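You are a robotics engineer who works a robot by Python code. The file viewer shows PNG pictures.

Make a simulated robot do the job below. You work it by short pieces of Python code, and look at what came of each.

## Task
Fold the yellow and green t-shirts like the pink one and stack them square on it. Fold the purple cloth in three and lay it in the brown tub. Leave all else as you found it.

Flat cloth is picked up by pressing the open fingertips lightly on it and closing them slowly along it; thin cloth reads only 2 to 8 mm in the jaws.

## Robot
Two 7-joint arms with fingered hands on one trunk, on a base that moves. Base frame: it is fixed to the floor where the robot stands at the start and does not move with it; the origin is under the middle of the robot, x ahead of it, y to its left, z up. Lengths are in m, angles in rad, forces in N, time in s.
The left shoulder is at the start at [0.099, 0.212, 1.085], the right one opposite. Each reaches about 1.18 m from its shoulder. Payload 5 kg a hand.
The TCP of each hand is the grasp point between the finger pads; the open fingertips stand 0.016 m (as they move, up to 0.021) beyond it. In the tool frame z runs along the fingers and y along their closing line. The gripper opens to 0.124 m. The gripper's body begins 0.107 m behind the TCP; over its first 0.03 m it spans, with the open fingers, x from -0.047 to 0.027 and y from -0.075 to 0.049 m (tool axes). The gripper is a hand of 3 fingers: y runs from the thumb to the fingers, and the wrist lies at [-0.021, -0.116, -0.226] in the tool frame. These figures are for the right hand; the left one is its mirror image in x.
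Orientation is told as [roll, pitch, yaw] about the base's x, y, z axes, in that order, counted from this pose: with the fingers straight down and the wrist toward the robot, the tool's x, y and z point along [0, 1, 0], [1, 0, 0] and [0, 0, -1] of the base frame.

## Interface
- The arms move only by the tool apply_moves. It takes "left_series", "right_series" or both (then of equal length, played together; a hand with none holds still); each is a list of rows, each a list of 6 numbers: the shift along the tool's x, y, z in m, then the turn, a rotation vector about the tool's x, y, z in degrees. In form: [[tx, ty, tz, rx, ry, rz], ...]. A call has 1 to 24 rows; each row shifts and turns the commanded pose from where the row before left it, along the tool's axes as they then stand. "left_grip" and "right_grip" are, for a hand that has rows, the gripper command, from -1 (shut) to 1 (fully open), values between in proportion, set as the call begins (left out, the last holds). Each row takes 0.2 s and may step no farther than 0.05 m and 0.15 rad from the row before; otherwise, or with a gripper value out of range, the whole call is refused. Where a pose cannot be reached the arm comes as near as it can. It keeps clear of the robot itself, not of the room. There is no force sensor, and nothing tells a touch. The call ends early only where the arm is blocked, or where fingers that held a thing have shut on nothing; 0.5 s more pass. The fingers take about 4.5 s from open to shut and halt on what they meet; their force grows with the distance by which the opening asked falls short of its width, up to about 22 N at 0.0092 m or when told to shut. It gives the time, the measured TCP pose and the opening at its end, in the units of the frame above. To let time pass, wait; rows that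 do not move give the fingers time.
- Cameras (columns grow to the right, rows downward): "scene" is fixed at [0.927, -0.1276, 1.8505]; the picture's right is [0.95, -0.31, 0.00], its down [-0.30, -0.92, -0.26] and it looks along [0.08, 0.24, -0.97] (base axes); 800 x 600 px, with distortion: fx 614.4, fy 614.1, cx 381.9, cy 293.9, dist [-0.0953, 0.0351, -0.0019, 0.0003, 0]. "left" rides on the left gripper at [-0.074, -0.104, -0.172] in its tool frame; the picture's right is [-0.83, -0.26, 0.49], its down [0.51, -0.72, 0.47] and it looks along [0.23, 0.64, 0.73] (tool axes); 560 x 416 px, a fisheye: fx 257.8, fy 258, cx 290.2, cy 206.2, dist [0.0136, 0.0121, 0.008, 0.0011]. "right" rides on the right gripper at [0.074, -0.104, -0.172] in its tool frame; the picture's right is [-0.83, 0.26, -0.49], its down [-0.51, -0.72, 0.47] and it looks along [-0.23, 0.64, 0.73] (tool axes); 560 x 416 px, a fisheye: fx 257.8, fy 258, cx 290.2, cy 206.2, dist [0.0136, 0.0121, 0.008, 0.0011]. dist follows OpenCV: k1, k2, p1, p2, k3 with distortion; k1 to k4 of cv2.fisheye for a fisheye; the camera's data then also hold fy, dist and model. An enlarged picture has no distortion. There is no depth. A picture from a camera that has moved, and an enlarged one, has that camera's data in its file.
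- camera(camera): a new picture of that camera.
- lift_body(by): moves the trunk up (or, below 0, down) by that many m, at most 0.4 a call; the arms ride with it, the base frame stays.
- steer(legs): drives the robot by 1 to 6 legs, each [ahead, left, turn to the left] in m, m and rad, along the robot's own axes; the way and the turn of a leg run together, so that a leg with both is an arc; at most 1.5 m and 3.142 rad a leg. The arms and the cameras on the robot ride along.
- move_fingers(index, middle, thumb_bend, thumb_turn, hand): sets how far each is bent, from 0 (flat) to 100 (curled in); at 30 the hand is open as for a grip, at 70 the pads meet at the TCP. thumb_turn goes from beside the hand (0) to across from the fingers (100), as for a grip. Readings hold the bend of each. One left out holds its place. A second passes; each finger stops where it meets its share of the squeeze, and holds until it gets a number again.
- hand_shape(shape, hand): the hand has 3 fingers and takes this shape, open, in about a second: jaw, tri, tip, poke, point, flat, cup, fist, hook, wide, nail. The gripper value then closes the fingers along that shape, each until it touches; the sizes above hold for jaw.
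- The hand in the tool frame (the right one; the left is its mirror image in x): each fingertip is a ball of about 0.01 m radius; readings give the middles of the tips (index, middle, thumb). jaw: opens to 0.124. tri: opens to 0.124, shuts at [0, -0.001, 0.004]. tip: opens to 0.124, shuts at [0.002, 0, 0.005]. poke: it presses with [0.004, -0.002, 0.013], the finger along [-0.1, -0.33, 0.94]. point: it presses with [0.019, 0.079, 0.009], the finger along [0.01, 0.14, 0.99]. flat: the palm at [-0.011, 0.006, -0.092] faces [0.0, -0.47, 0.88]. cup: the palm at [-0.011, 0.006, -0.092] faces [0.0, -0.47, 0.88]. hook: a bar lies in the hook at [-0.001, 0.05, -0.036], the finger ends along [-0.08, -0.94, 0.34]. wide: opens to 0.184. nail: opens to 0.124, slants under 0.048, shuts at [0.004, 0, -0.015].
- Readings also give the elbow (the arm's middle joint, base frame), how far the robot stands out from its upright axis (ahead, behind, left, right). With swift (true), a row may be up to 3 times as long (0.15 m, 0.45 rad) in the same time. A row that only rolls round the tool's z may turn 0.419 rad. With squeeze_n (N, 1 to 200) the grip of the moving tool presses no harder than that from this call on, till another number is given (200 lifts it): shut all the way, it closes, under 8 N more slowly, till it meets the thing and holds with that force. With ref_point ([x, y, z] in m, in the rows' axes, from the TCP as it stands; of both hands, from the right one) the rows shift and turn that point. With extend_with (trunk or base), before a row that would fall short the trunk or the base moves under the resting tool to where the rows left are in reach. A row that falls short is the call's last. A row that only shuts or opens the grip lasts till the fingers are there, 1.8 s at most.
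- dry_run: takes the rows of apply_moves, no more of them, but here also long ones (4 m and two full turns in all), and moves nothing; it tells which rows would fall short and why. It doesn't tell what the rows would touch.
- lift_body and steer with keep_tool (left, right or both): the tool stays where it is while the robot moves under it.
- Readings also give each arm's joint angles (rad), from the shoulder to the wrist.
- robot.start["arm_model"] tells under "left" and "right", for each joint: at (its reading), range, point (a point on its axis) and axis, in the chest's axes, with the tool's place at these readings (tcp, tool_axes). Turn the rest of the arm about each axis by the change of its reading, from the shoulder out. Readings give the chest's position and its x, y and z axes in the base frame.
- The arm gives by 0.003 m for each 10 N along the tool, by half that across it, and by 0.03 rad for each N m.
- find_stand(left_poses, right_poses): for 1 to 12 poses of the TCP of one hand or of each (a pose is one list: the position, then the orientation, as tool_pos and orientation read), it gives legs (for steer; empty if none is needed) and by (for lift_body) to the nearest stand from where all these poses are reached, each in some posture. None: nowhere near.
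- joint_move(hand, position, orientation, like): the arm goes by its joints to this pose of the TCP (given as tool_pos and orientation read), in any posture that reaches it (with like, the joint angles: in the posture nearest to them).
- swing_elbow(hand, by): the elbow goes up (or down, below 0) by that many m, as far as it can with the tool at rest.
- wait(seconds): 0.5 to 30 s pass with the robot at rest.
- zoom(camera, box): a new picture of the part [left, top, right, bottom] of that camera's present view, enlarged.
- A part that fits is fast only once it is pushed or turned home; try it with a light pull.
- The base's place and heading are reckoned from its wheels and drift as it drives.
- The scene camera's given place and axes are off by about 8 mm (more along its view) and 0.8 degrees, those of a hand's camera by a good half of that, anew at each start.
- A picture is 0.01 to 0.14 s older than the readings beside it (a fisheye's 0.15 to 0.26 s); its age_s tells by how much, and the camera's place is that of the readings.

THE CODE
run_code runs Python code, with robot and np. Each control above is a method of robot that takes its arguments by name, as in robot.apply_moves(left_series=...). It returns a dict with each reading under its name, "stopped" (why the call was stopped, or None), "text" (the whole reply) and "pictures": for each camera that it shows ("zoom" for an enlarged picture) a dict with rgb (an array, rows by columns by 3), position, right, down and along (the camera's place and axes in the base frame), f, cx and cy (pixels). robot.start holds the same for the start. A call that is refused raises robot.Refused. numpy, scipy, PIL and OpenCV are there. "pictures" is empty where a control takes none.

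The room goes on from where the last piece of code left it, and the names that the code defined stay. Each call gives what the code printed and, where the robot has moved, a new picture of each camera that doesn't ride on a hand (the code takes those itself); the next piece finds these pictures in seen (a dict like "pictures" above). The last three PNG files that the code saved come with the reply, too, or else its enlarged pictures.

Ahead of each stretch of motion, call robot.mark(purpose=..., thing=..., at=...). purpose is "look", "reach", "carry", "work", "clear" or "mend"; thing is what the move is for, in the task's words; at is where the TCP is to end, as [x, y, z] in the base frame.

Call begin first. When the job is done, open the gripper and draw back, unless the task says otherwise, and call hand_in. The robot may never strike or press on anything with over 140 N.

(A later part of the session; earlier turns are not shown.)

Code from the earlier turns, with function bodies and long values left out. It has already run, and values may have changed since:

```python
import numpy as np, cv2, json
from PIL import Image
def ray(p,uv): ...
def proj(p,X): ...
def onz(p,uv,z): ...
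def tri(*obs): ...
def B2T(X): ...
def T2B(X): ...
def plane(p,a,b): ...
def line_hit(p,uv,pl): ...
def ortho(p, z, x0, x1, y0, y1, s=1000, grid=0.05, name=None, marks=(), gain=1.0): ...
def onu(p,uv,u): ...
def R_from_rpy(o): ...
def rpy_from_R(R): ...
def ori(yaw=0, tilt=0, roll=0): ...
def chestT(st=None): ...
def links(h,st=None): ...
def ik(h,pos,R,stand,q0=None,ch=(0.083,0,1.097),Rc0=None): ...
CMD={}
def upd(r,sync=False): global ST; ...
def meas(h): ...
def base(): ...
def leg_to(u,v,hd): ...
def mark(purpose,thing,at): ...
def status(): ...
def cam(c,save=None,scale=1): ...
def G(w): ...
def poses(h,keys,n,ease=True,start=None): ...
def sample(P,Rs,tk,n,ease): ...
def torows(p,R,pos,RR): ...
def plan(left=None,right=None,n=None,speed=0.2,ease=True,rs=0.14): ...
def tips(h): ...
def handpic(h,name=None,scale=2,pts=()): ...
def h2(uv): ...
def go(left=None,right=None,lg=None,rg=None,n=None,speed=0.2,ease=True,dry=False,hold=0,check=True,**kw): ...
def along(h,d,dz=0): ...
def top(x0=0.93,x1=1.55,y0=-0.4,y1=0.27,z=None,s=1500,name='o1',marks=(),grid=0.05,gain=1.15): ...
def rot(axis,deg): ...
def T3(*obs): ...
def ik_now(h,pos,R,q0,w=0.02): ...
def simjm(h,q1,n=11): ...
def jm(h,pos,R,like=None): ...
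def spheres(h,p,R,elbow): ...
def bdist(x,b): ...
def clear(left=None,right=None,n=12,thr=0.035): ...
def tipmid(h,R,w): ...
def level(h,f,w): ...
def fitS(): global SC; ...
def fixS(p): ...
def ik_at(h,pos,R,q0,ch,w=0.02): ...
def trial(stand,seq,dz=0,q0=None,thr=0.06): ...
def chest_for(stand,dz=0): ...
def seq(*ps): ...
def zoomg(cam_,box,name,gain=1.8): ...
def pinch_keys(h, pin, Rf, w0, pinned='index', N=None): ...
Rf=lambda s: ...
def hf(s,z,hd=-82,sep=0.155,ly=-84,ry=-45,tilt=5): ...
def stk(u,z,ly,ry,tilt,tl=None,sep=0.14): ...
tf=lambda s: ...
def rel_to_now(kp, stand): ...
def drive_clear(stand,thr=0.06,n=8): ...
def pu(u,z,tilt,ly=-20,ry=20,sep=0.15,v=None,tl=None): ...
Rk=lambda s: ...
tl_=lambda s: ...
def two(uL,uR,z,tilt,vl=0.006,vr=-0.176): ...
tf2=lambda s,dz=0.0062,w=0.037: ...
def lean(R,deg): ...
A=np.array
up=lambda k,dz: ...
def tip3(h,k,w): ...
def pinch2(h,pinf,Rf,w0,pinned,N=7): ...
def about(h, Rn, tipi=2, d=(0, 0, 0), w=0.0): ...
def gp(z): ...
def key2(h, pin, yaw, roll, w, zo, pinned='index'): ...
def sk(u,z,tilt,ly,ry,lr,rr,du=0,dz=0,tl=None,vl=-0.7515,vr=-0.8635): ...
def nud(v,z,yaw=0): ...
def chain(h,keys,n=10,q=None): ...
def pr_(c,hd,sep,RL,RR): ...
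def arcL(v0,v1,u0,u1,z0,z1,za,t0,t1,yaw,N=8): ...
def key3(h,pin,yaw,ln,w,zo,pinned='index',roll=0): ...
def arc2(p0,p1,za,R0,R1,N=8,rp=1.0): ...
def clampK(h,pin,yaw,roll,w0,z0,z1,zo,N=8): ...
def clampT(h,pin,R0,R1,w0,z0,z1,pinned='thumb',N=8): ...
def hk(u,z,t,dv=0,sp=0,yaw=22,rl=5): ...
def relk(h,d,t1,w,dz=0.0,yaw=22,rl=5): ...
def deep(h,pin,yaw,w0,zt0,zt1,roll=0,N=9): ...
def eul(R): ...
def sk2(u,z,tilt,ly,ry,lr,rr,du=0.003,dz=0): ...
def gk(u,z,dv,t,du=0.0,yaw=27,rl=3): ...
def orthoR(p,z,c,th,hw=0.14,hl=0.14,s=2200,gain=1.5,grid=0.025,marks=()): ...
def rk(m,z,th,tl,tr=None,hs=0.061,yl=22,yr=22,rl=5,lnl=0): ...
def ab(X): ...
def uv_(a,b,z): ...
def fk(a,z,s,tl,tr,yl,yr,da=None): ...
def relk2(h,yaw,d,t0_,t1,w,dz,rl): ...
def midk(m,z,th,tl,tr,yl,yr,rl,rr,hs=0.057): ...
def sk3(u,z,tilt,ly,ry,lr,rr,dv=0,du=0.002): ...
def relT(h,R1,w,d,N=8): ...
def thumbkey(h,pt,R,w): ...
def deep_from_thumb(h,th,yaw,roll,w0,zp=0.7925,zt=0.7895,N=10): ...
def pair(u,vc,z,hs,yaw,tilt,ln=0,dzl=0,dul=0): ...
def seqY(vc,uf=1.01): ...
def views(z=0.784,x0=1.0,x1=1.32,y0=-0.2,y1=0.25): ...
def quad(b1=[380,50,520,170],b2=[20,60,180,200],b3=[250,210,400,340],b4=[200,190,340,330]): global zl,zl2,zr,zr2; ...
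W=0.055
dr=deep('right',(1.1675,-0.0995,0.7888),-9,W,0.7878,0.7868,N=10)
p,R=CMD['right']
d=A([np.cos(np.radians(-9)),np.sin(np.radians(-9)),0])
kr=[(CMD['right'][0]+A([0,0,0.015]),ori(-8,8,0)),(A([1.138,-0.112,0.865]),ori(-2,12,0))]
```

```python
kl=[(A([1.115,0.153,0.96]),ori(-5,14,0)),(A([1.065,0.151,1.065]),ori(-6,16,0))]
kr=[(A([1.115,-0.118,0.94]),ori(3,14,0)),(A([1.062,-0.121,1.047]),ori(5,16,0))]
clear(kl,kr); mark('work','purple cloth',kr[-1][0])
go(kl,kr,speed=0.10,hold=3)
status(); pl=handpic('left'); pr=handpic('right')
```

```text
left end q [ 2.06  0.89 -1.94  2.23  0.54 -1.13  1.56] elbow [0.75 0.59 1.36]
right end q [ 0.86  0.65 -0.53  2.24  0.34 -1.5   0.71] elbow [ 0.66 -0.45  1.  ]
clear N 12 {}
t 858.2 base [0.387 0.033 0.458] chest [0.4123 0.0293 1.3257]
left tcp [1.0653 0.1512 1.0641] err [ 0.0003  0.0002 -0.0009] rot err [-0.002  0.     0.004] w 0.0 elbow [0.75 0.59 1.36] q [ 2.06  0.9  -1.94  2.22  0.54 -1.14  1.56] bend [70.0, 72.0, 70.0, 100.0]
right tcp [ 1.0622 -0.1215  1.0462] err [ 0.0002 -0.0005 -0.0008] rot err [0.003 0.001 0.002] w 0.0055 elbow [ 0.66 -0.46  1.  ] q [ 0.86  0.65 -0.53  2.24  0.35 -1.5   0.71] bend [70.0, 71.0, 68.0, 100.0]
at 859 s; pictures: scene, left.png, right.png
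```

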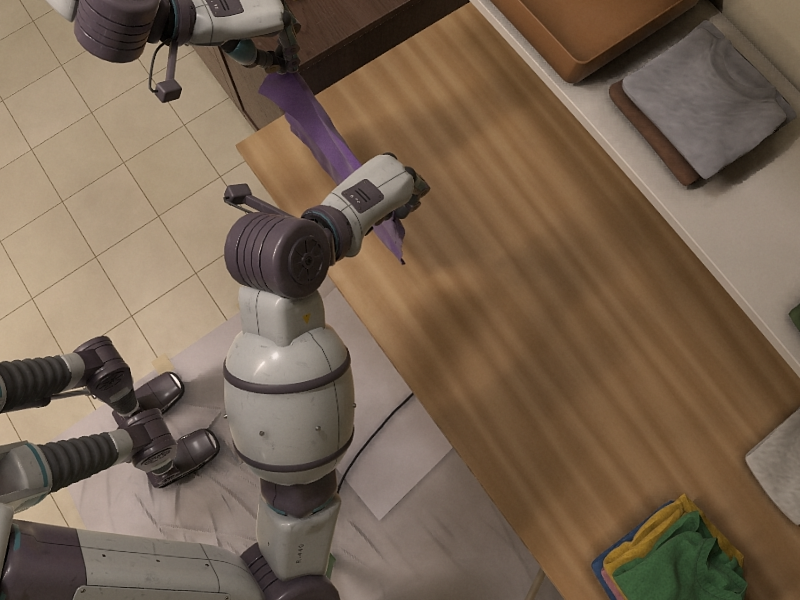

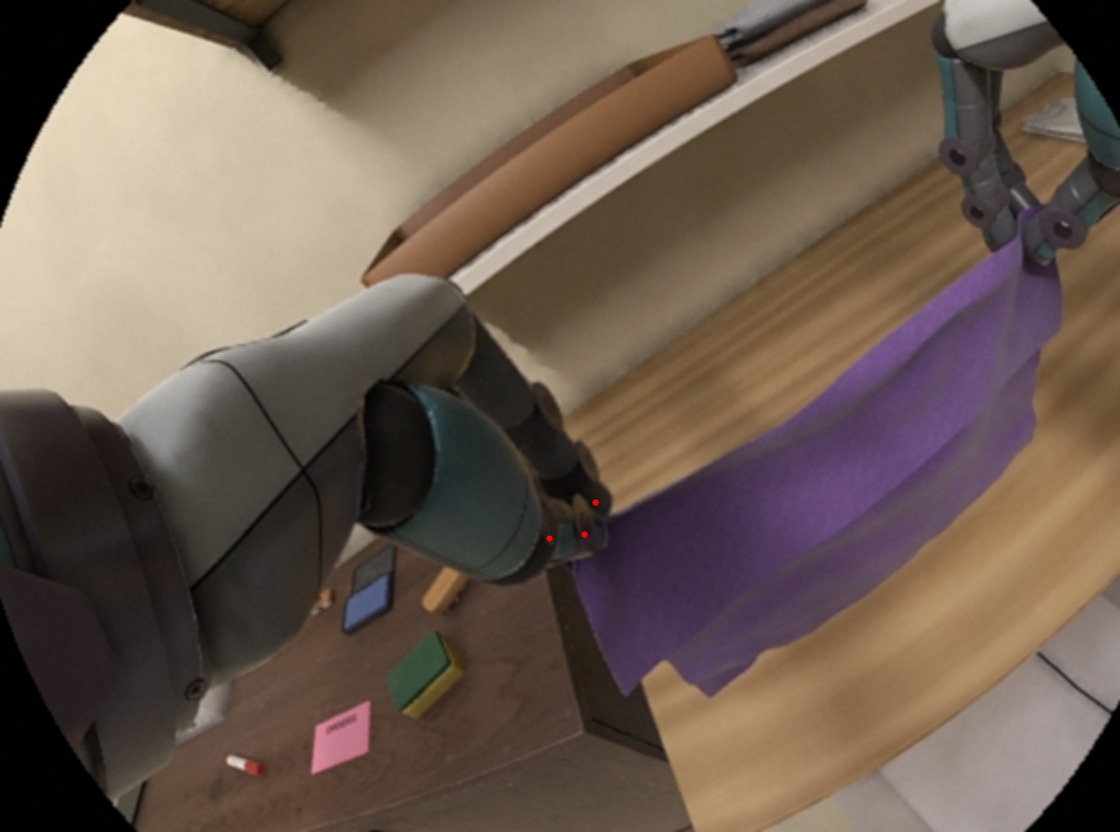

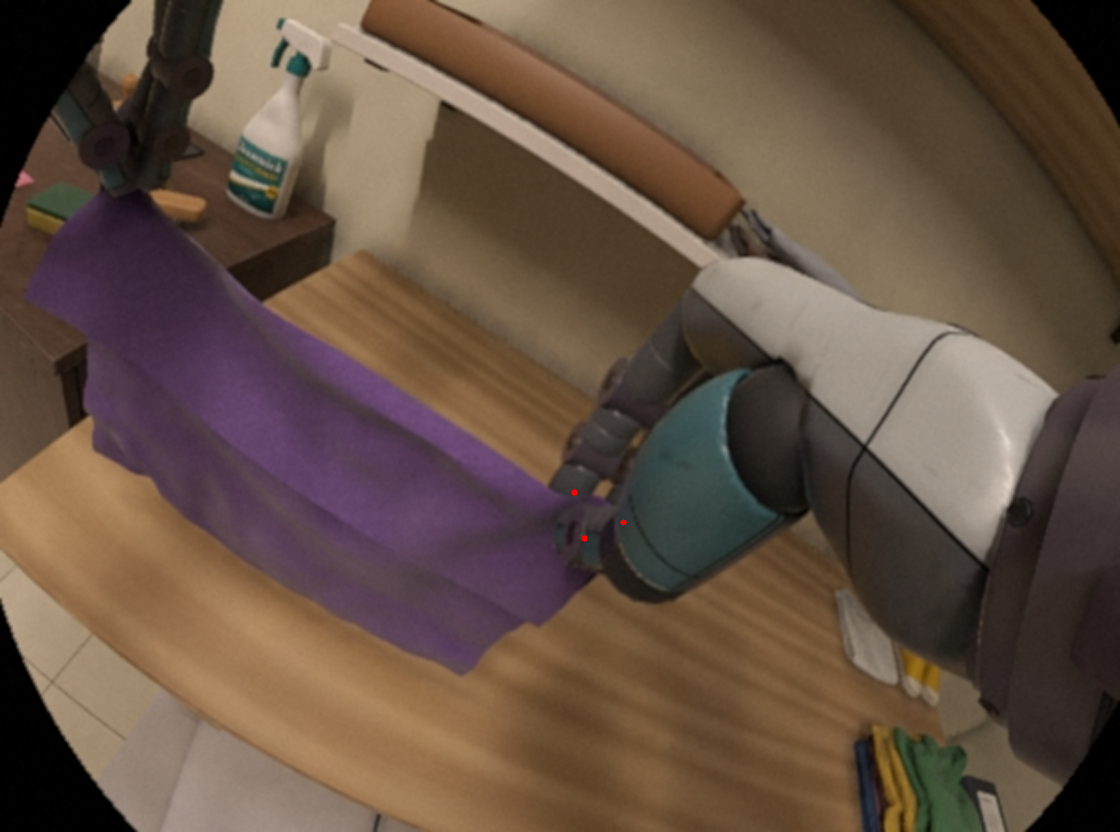

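```python
def orthoV(p,u,z0,z1,y0,y1,s=2000,gain=1.7):
    H=int((z1-z0)*s);Wd=int((y1-y0)*s); zs_=z1-(np.arange(H)+.5)/s; ys=y1-(np.arange(Wd)+.5)/s
    Z,Y=np.meshgrid(zs_,ys,indexing='ij')
    uv=proj(p,T2B(np.c_[np.full(Z.size,u),Y.ravel(),Z.ravel()])).reshape(H,Wd,2).astype(np.float32)
    im=np.clip(cv2.remap(p['rgb'],uv[...,0],uv[...,1],cv2.INTER_CUBIC).astype(float)*gain,0,255).astype(np.uint8)
    for z in np.arange(np.ceil(z0/.05)*.05,z1,.05):
        r=int((z1-z)*s); cv2.line(im,(0,r),(Wd,r),(200,200,200),1); cv2.putText(im,'%.2f'%z,(0,r-2),0,.45,(0,255,255),1)
    for y in np.arange(np.ceil(y0/.05)*.05,y1,.05):
        c2=int((y1-y)*s); cv2.line(im,(c2,0),(c2,H),(200,200,200),1); cv2.putText(im,'%.2f'%y,(c2+2,12),0,.45,(0,255,255),1)
    return im
Image.fromarray(np.hstack([orthoV(pl,1.062,0.76,1.09,-0.18,0.22),orthoV(pr,1.062,0.76,1.09,-0.18,0.22)])).save('o2.png')
for nm,a_,b_ in[('shortL',(626,695),(27,298)),('shortR',(1060,330),(538,626)),('longL',(710,696),(94,449)),('longR',(1033,438),(462,674))]:
    print(nm,T3((pl,(a_[0]/2-.25,a_[1]/2-.25)),(pr,(b_[0]/2-.25,b_[1]/2-.25))))
zoomg('scene',[240,50,430,280],'z1',1.8)
a=zoomg('left',[280,240,430,380],'z2',2); b=zoomg('right',[160,230,310,370],'z3',2)
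Image.fromarray(np.hstack([np.array(Image.open('z2.png')),np.array(Image.open('z3.png'))])).save('z3.png'); Image.open('o2.png').save('o2.png');Image.open('z1.png').save('z1.png')
```

```text
shortL (array([1.0319, 0.1907, 0.9688]), [0.0015, 0.0015])
shortR (array([ 1.0775, -0.1538,  0.9403]), [0.0014, 0.0014])
longL (array([1.0702, 0.1876, 0.8109]), [0.008, 0.008])
longR (array([ 1.0954, -0.156 ,  0.8062]), [0.0047, 0.0047])
at 860 s; pictures: z3.png, o2.png, z1.png
```

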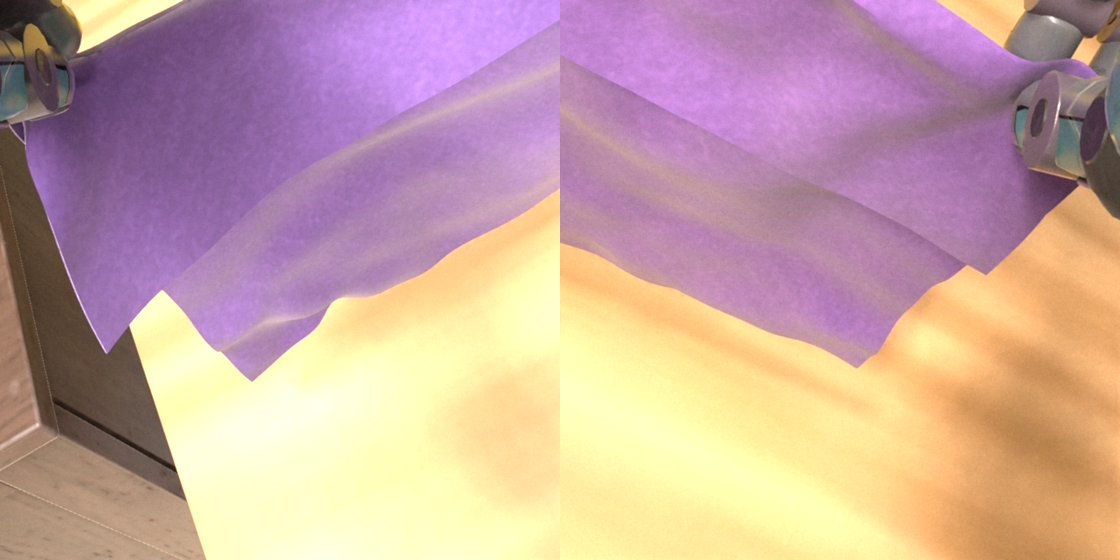

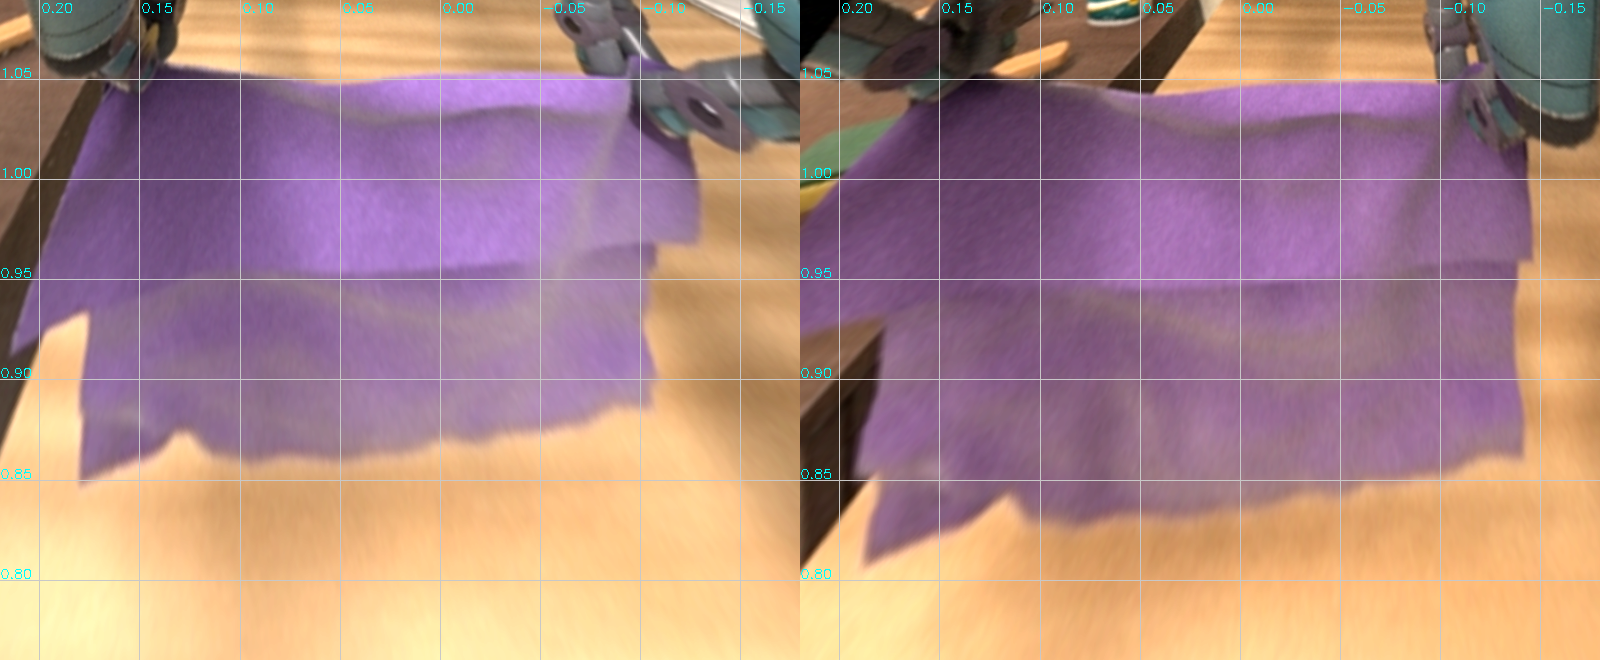

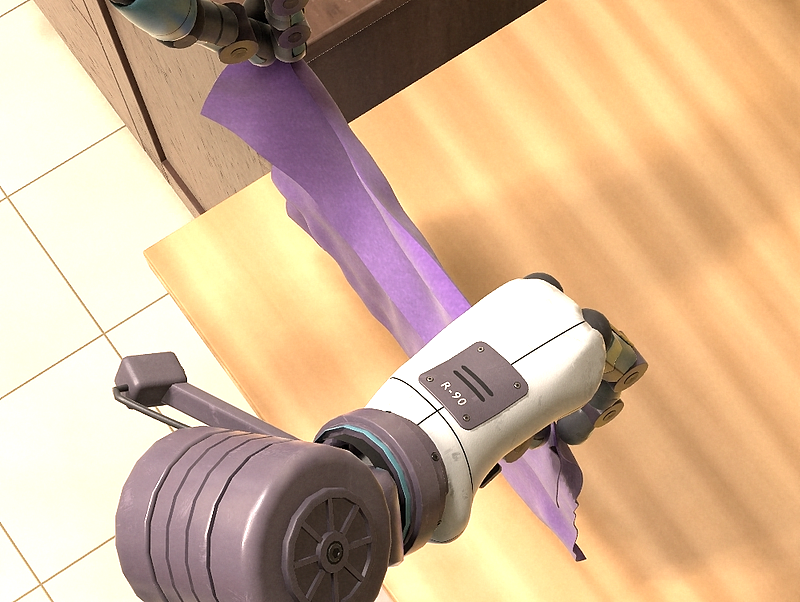

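```python
def crest(u,h,t,yl=-6,yr=5,dul=0.003,vl=0.151,vr=-0.121,dhl=0.0):
    return (A([u+dul,vl,0.793+h+dhl]),ori(yl,t,0)),(A([u,vr,0.775+h]),ori(yr,t,0))
wp=[crest(1.066,0.246,16),crest(1.083,0.219,15),crest(1.120,0.188,14),crest(1.163,0.150,13),crest(1.212,0.108,12)]
kl=[w[0] for w in wp]; kr=[w[1] for w in wp]
clear(kl,kr); mark('work','purple cloth',kr[-1][0])
go(kl,kr,speed=0.08,hold=1)
status(); pl=handpic('left'); pr=handpic('right'); ps=views(z=0.782,x0=1.0,x1=1.32)
```

```text
left end q [ 1.85  0.67 -1.99  1.68  0.5  -0.82  1.52] elbow [0.82 0.51 1.29]
right end q [ 0.91  0.51 -0.64  1.68  0.3  -1.13  0.59] elbow [ 0.69 -0.39  0.98]
clear N 12 {}
t 863.5 base [0.387 0.033 0.458] chest [0.412  0.0292 1.3266]
left tcp [1.2153 0.151  0.9009] err [ 0.0003 -0.     -0.0001] rot err [-0.003 -0.006  0.004] w 0.0 elbow [0.82 0.51 1.29] q [ 1.85  0.67 -1.99  1.68  0.48 -0.82  1.54] bend [70.0, 72.0, 70.0, 100.0]
right tcp [ 1.2124 -0.1214  0.8826] err [ 0.0004 -0.0004 -0.0004] rot err [ 0.002 -0.003  0.001] w 0.0055 elbow [ 0.69 -0.39  0.98] q [ 0.91  0.51 -0.63  1.68  0.3  -1.12  0.59] bend [70.0, 71.0, 68.0, 100.0]
at 864 s; pictures: scene, o2.png, left.png, right.png
```

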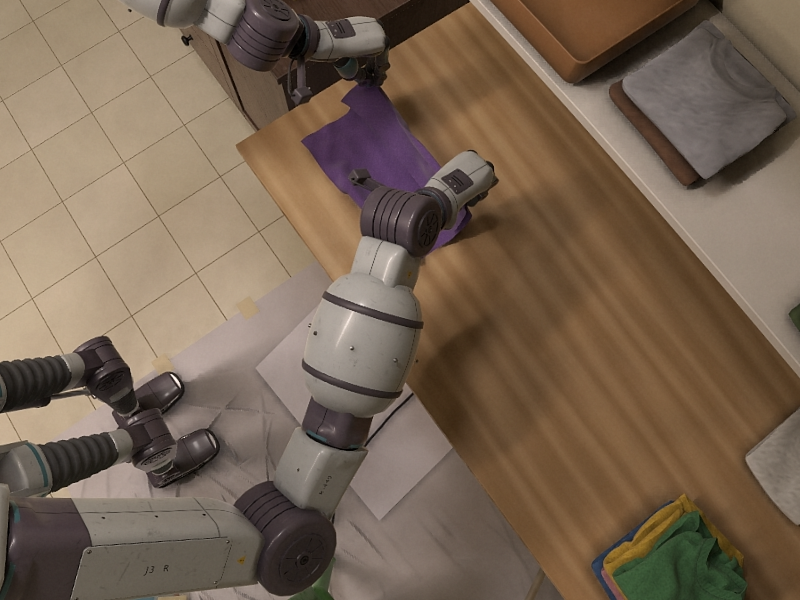

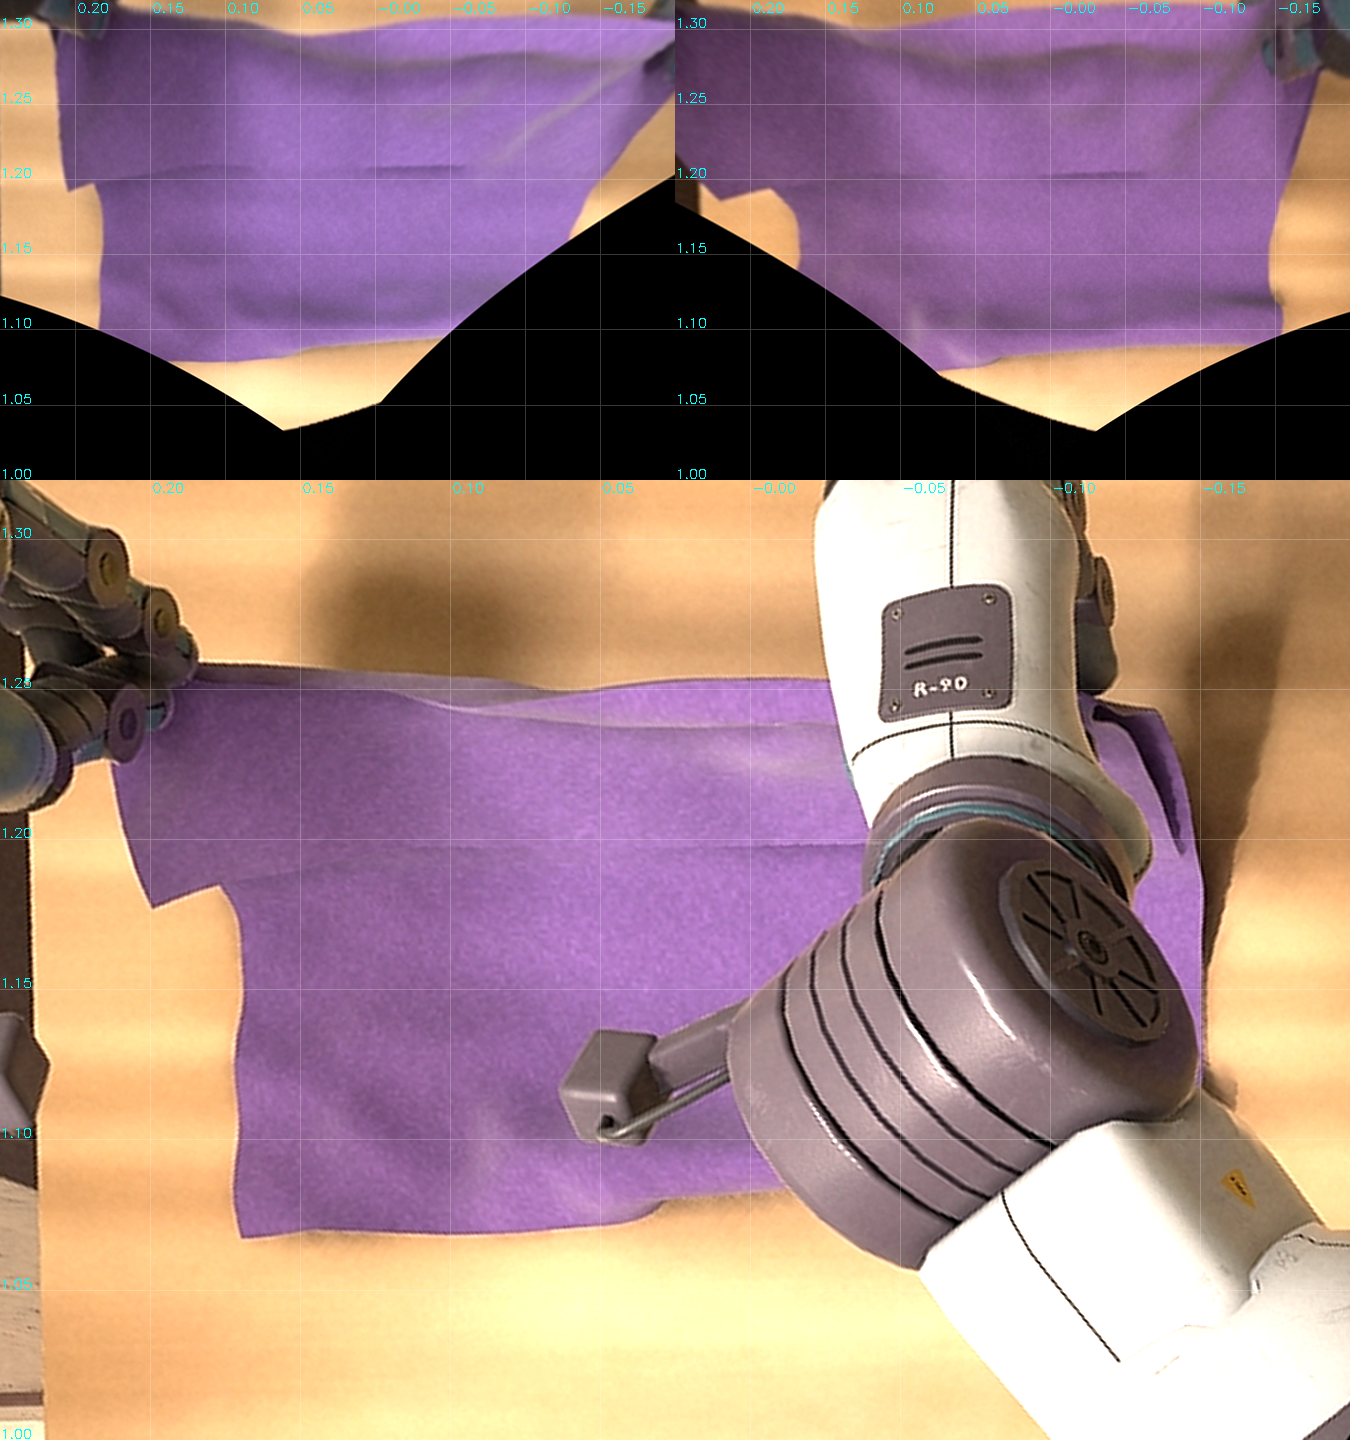

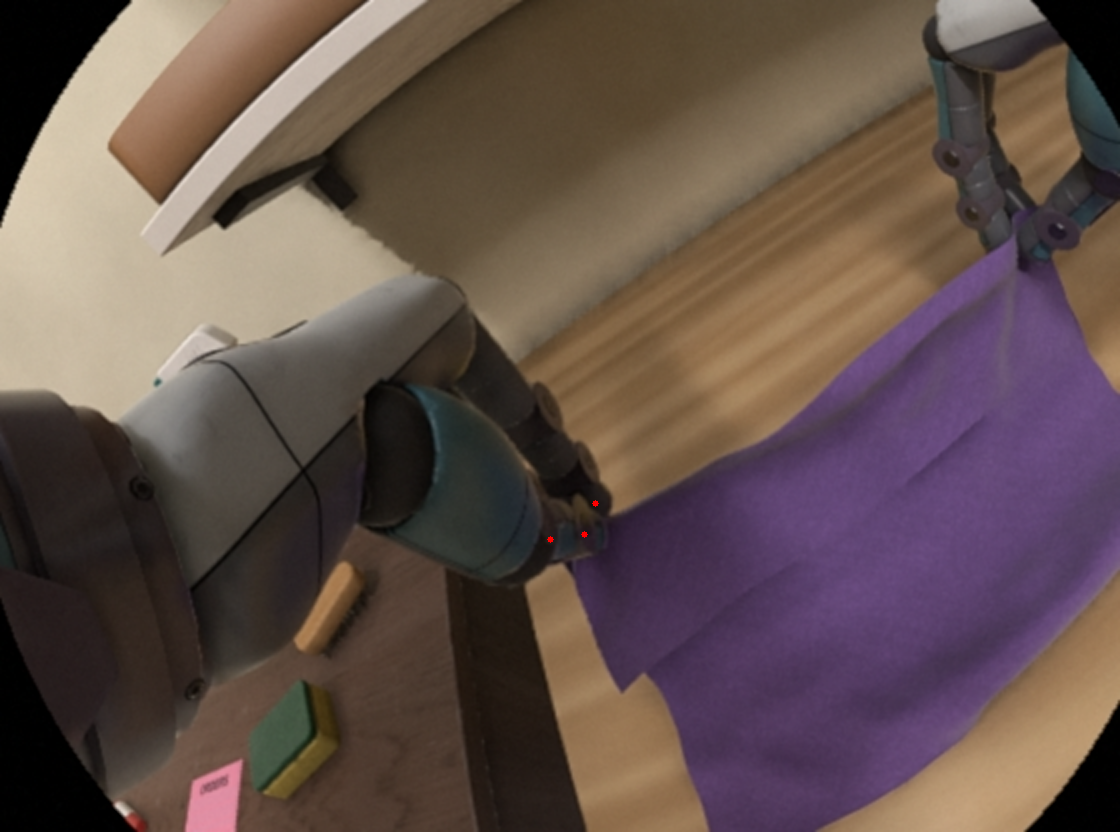

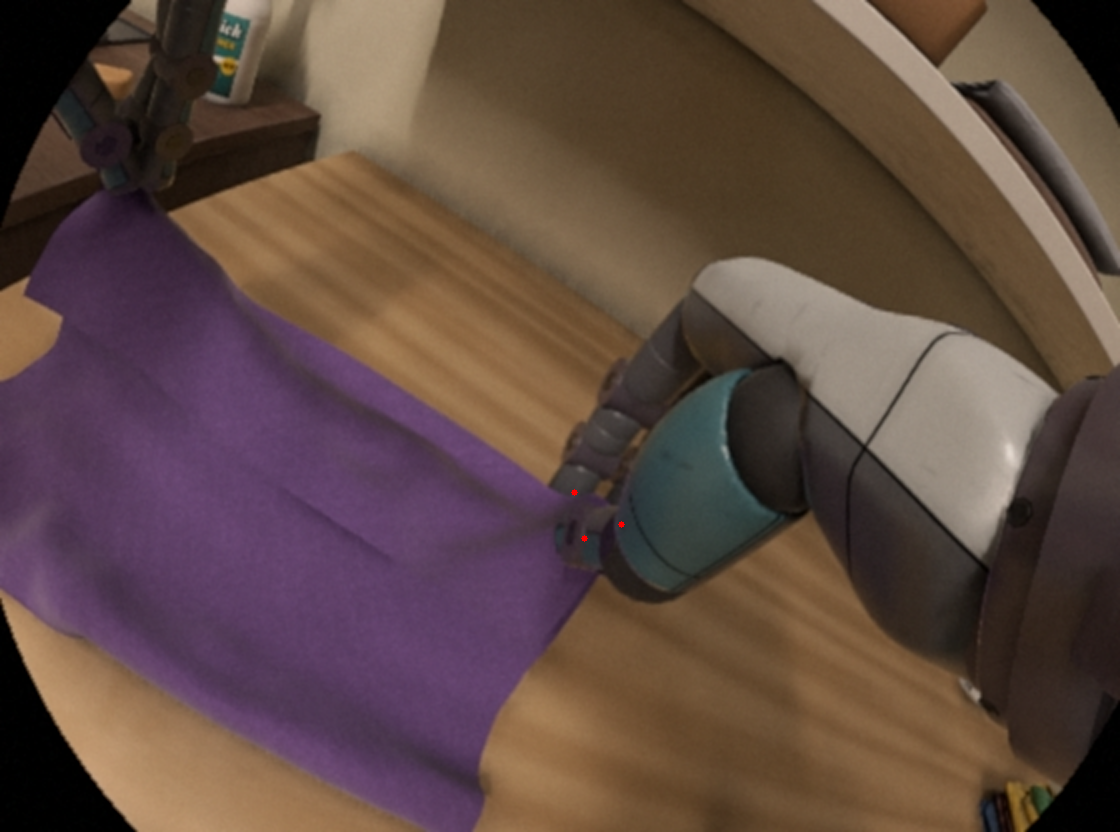

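```python
a=zoomg('right',[0,270,140,416],'z2',1.8); b=zoomg('right',[130,300,290,416],'z3',1.8)
Image.fromarray(np.hstack([np.array(Image.open('z2.png')),np.array(Image.open('z3.png'))])).save('z3.png')
zoomg('scene',[290,100,480,290],'z1',1.8); zoomg('left',[400,250,560,416],'z2',1.8)
```

```text
at 864 s; pictures: z3.png, z1.png, z2.png
```

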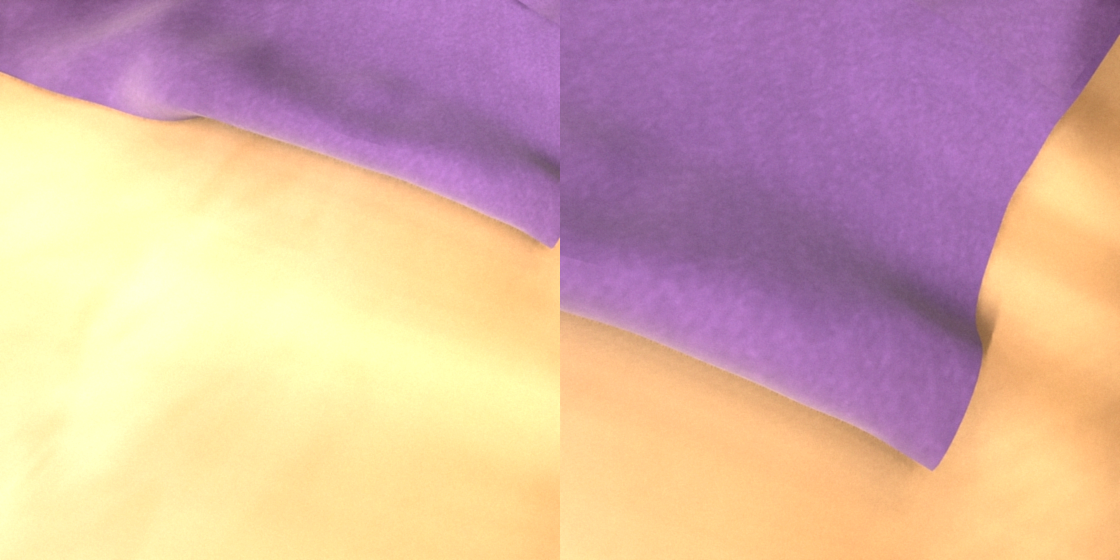

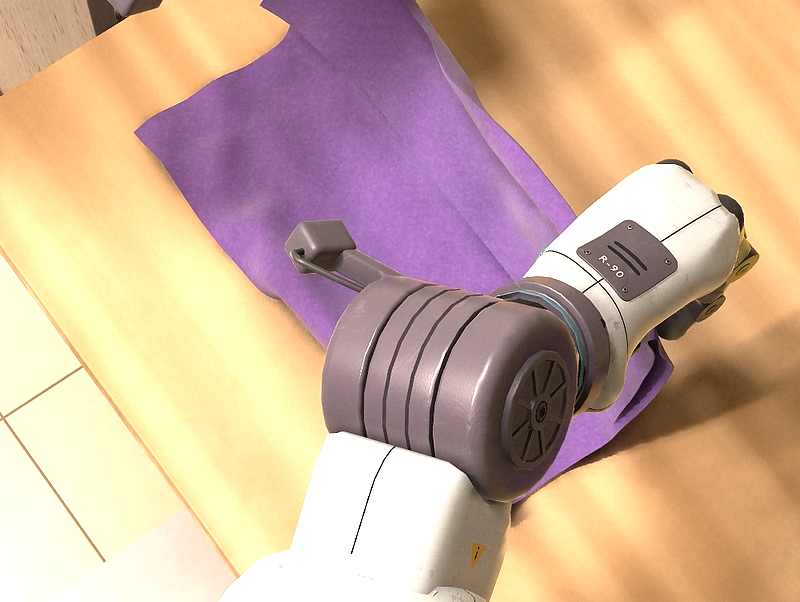

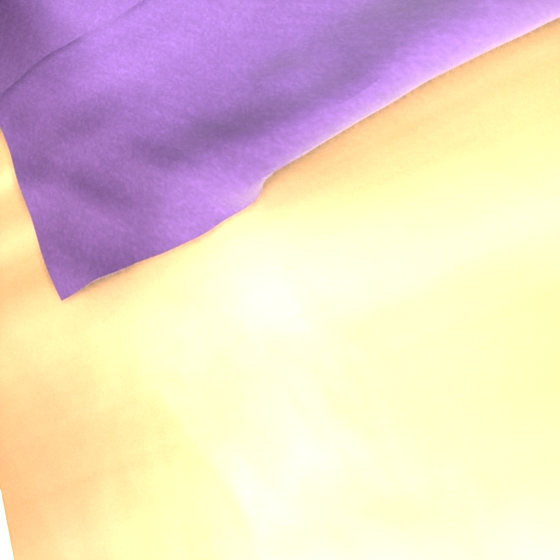

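```python
wp=[crest(1.235,0.112,12),crest(1.256,0.110,12)]
kl=[w[0] for w in wp]; kr=[w[1] for w in wp]
clear(kl,kr); mark('work','purple cloth',kr[-1][0])
go(kl,kr,speed=0.05,hold=1)
status(); pl=handpic('left'); pr=handpic('right'); ps=views(z=0.782,x0=1.0,x1=1.32)
```

```text
left end q [ 1.86  0.61 -2.    1.55  0.57 -0.74  1.47] elbow [0.84 0.49 1.29]
right end q [ 0.98  0.46 -0.64  1.55  0.32 -1.08  0.55] elbow [ 0.72 -0.37  0.99]
clear N 12 {}
t 865.6 base [0.387 0.033 0.458] chest [0.4123 0.0293 1.3251]
left tcp [1.2593 0.1508 0.9021] err [ 0.0003 -0.0002 -0.0009] rot err [-0.    -0.004  0.003] w 0.0 elbow [0.84 0.49 1.29] q [ 1.87  0.61 -2.    1.55  0.56 -0.74  1.48] bend [70.0, 72.0, 70.0, 100.0]
right tcp [ 1.2562 -0.1216  0.8842] err [ 0.0002 -0.0006 -0.0008] rot err [ 0.002 -0.003  0.001] w 0.0055 elbow [ 0.72 -0.37  0.99] q [ 0.98  0.46 -0.64  1.55  0.32 -1.08  0.54] bend [70.0, 71.0, 68.0, 100.0]
at 866 s; pictures: scene, o2.png, left.png, right.png
```

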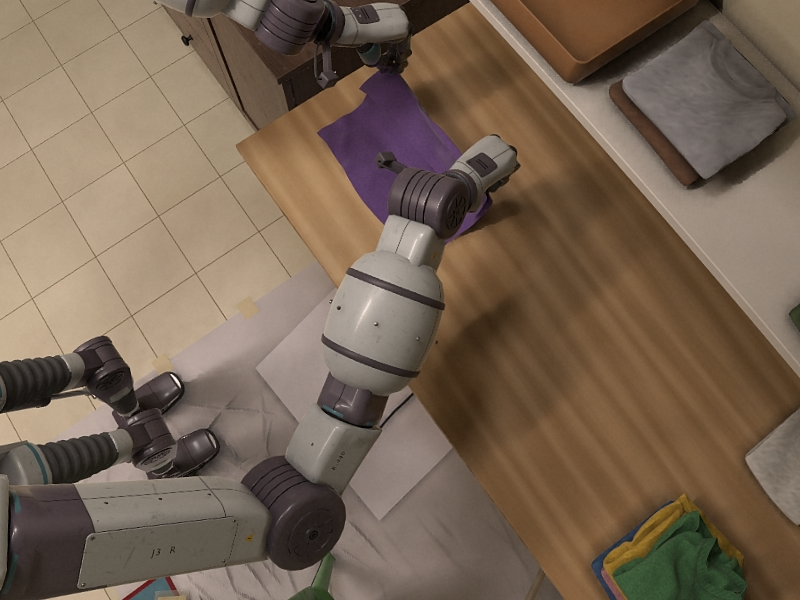

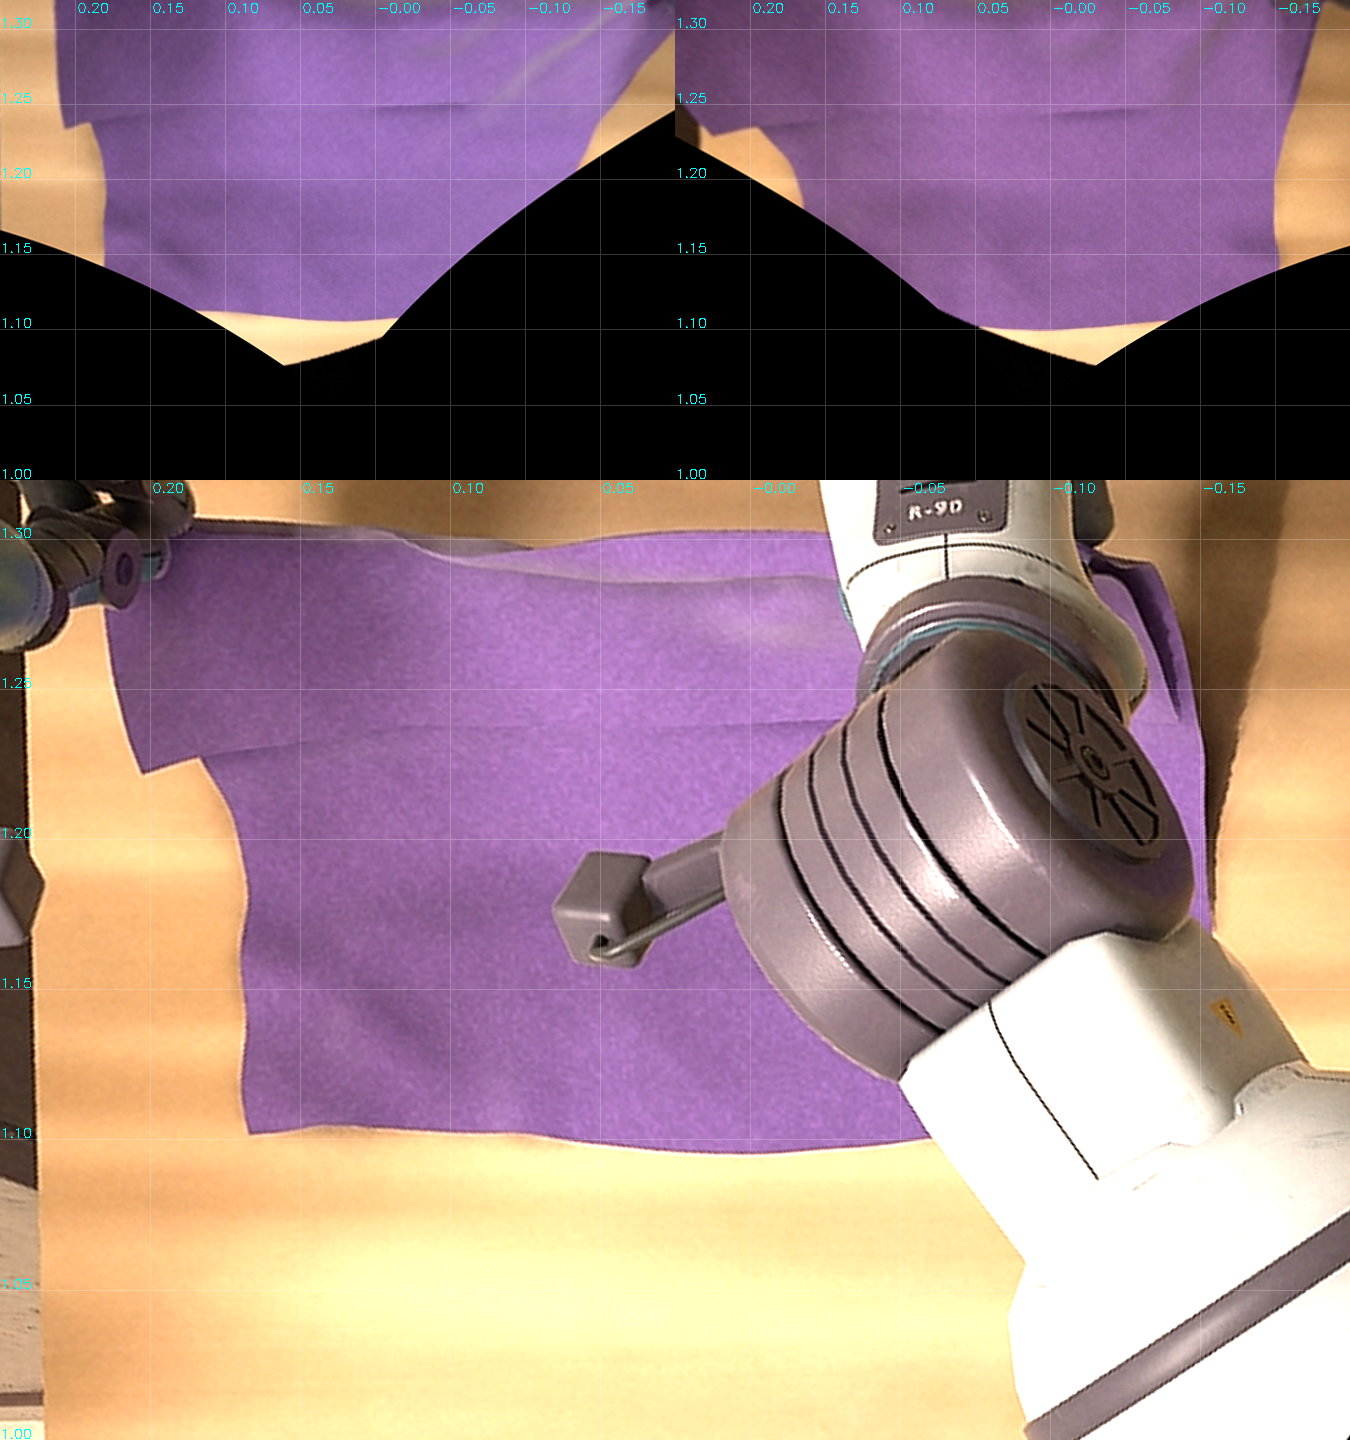

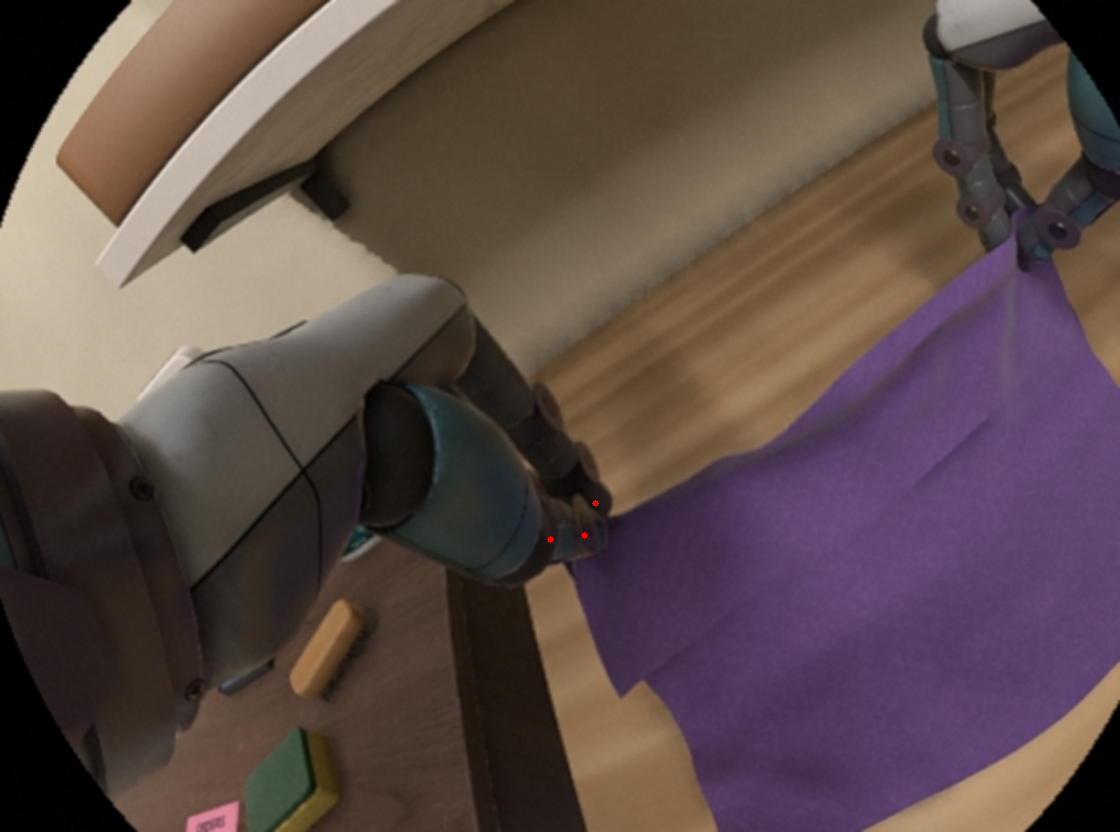

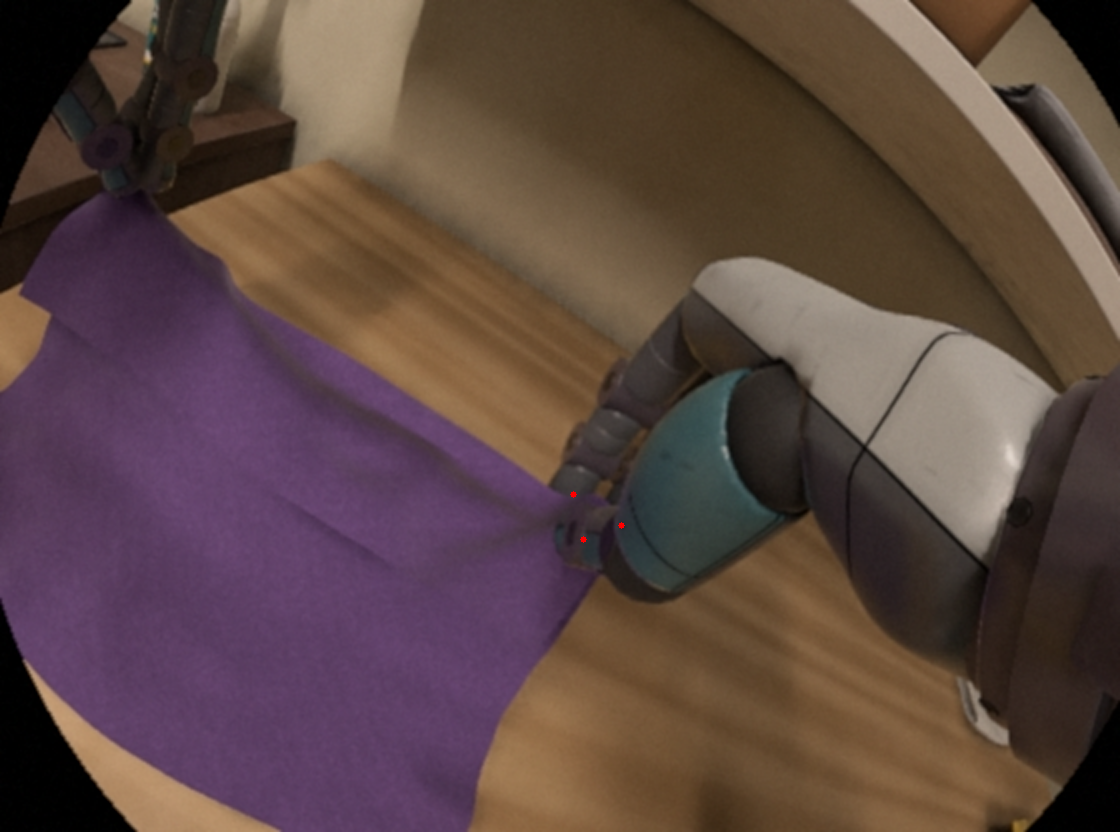

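```python
xf=1.108
wp=[crest(xf+0.138,0.094,14),crest(xf+0.108,0.083,18),crest(xf+0.070,0.068,23,dul=0.0),crest(xf+0.038,0.050,27,dul=-0.002)]
kl=[w[0] for w in wp]; kr=[w[1] for w in wp]
clear(kl,kr); mark('work','purple cloth',kr[-1][0])
go(kl,kr,speed=0.06,hold=1)
status(); pl=handpic('left'); pr=handpic('right'); ps=views(z=0.784,x0=1.0,x1=1.32)
```

```text
left end q [ 1.61  0.76 -1.93  1.86 -0.14 -0.99  1.85] elbow [0.78 0.55 1.2 ]
right end q [ 0.6   0.52 -0.57  1.83 -0.09 -0.84  0.76] elbow [ 0.58 -0.4   0.92]
clear N 12 {}
t 869.5 base [0.387 0.033 0.458] chest [0.4121 0.0292 1.3261]
left tcp [1.1449 0.1501 0.8421] err [ 0.0009 -0.0009 -0.0009] rot err [0.    0.    0.003] w 0.0 elbow [0.78 0.55 1.2 ] q [ 1.59  0.76 -1.92  1.85 -0.14 -1.    1.84] bend [70.0, 72.0, 70.0, 100.0]
right tcp [ 1.1462 -0.1214  0.824 ] err [ 0.0002 -0.0004 -0.001 ] rot err [-0.002  0.005  0.004] w 0.0055 elbow [ 0.58 -0.41  0.92] q [ 0.6   0.53 -0.57  1.83 -0.08 -0.83  0.76] bend [70.0, 71.0, 68.0, 100.0]
at 870 s; pictures: scene, o2.png, left.png, right.png
```

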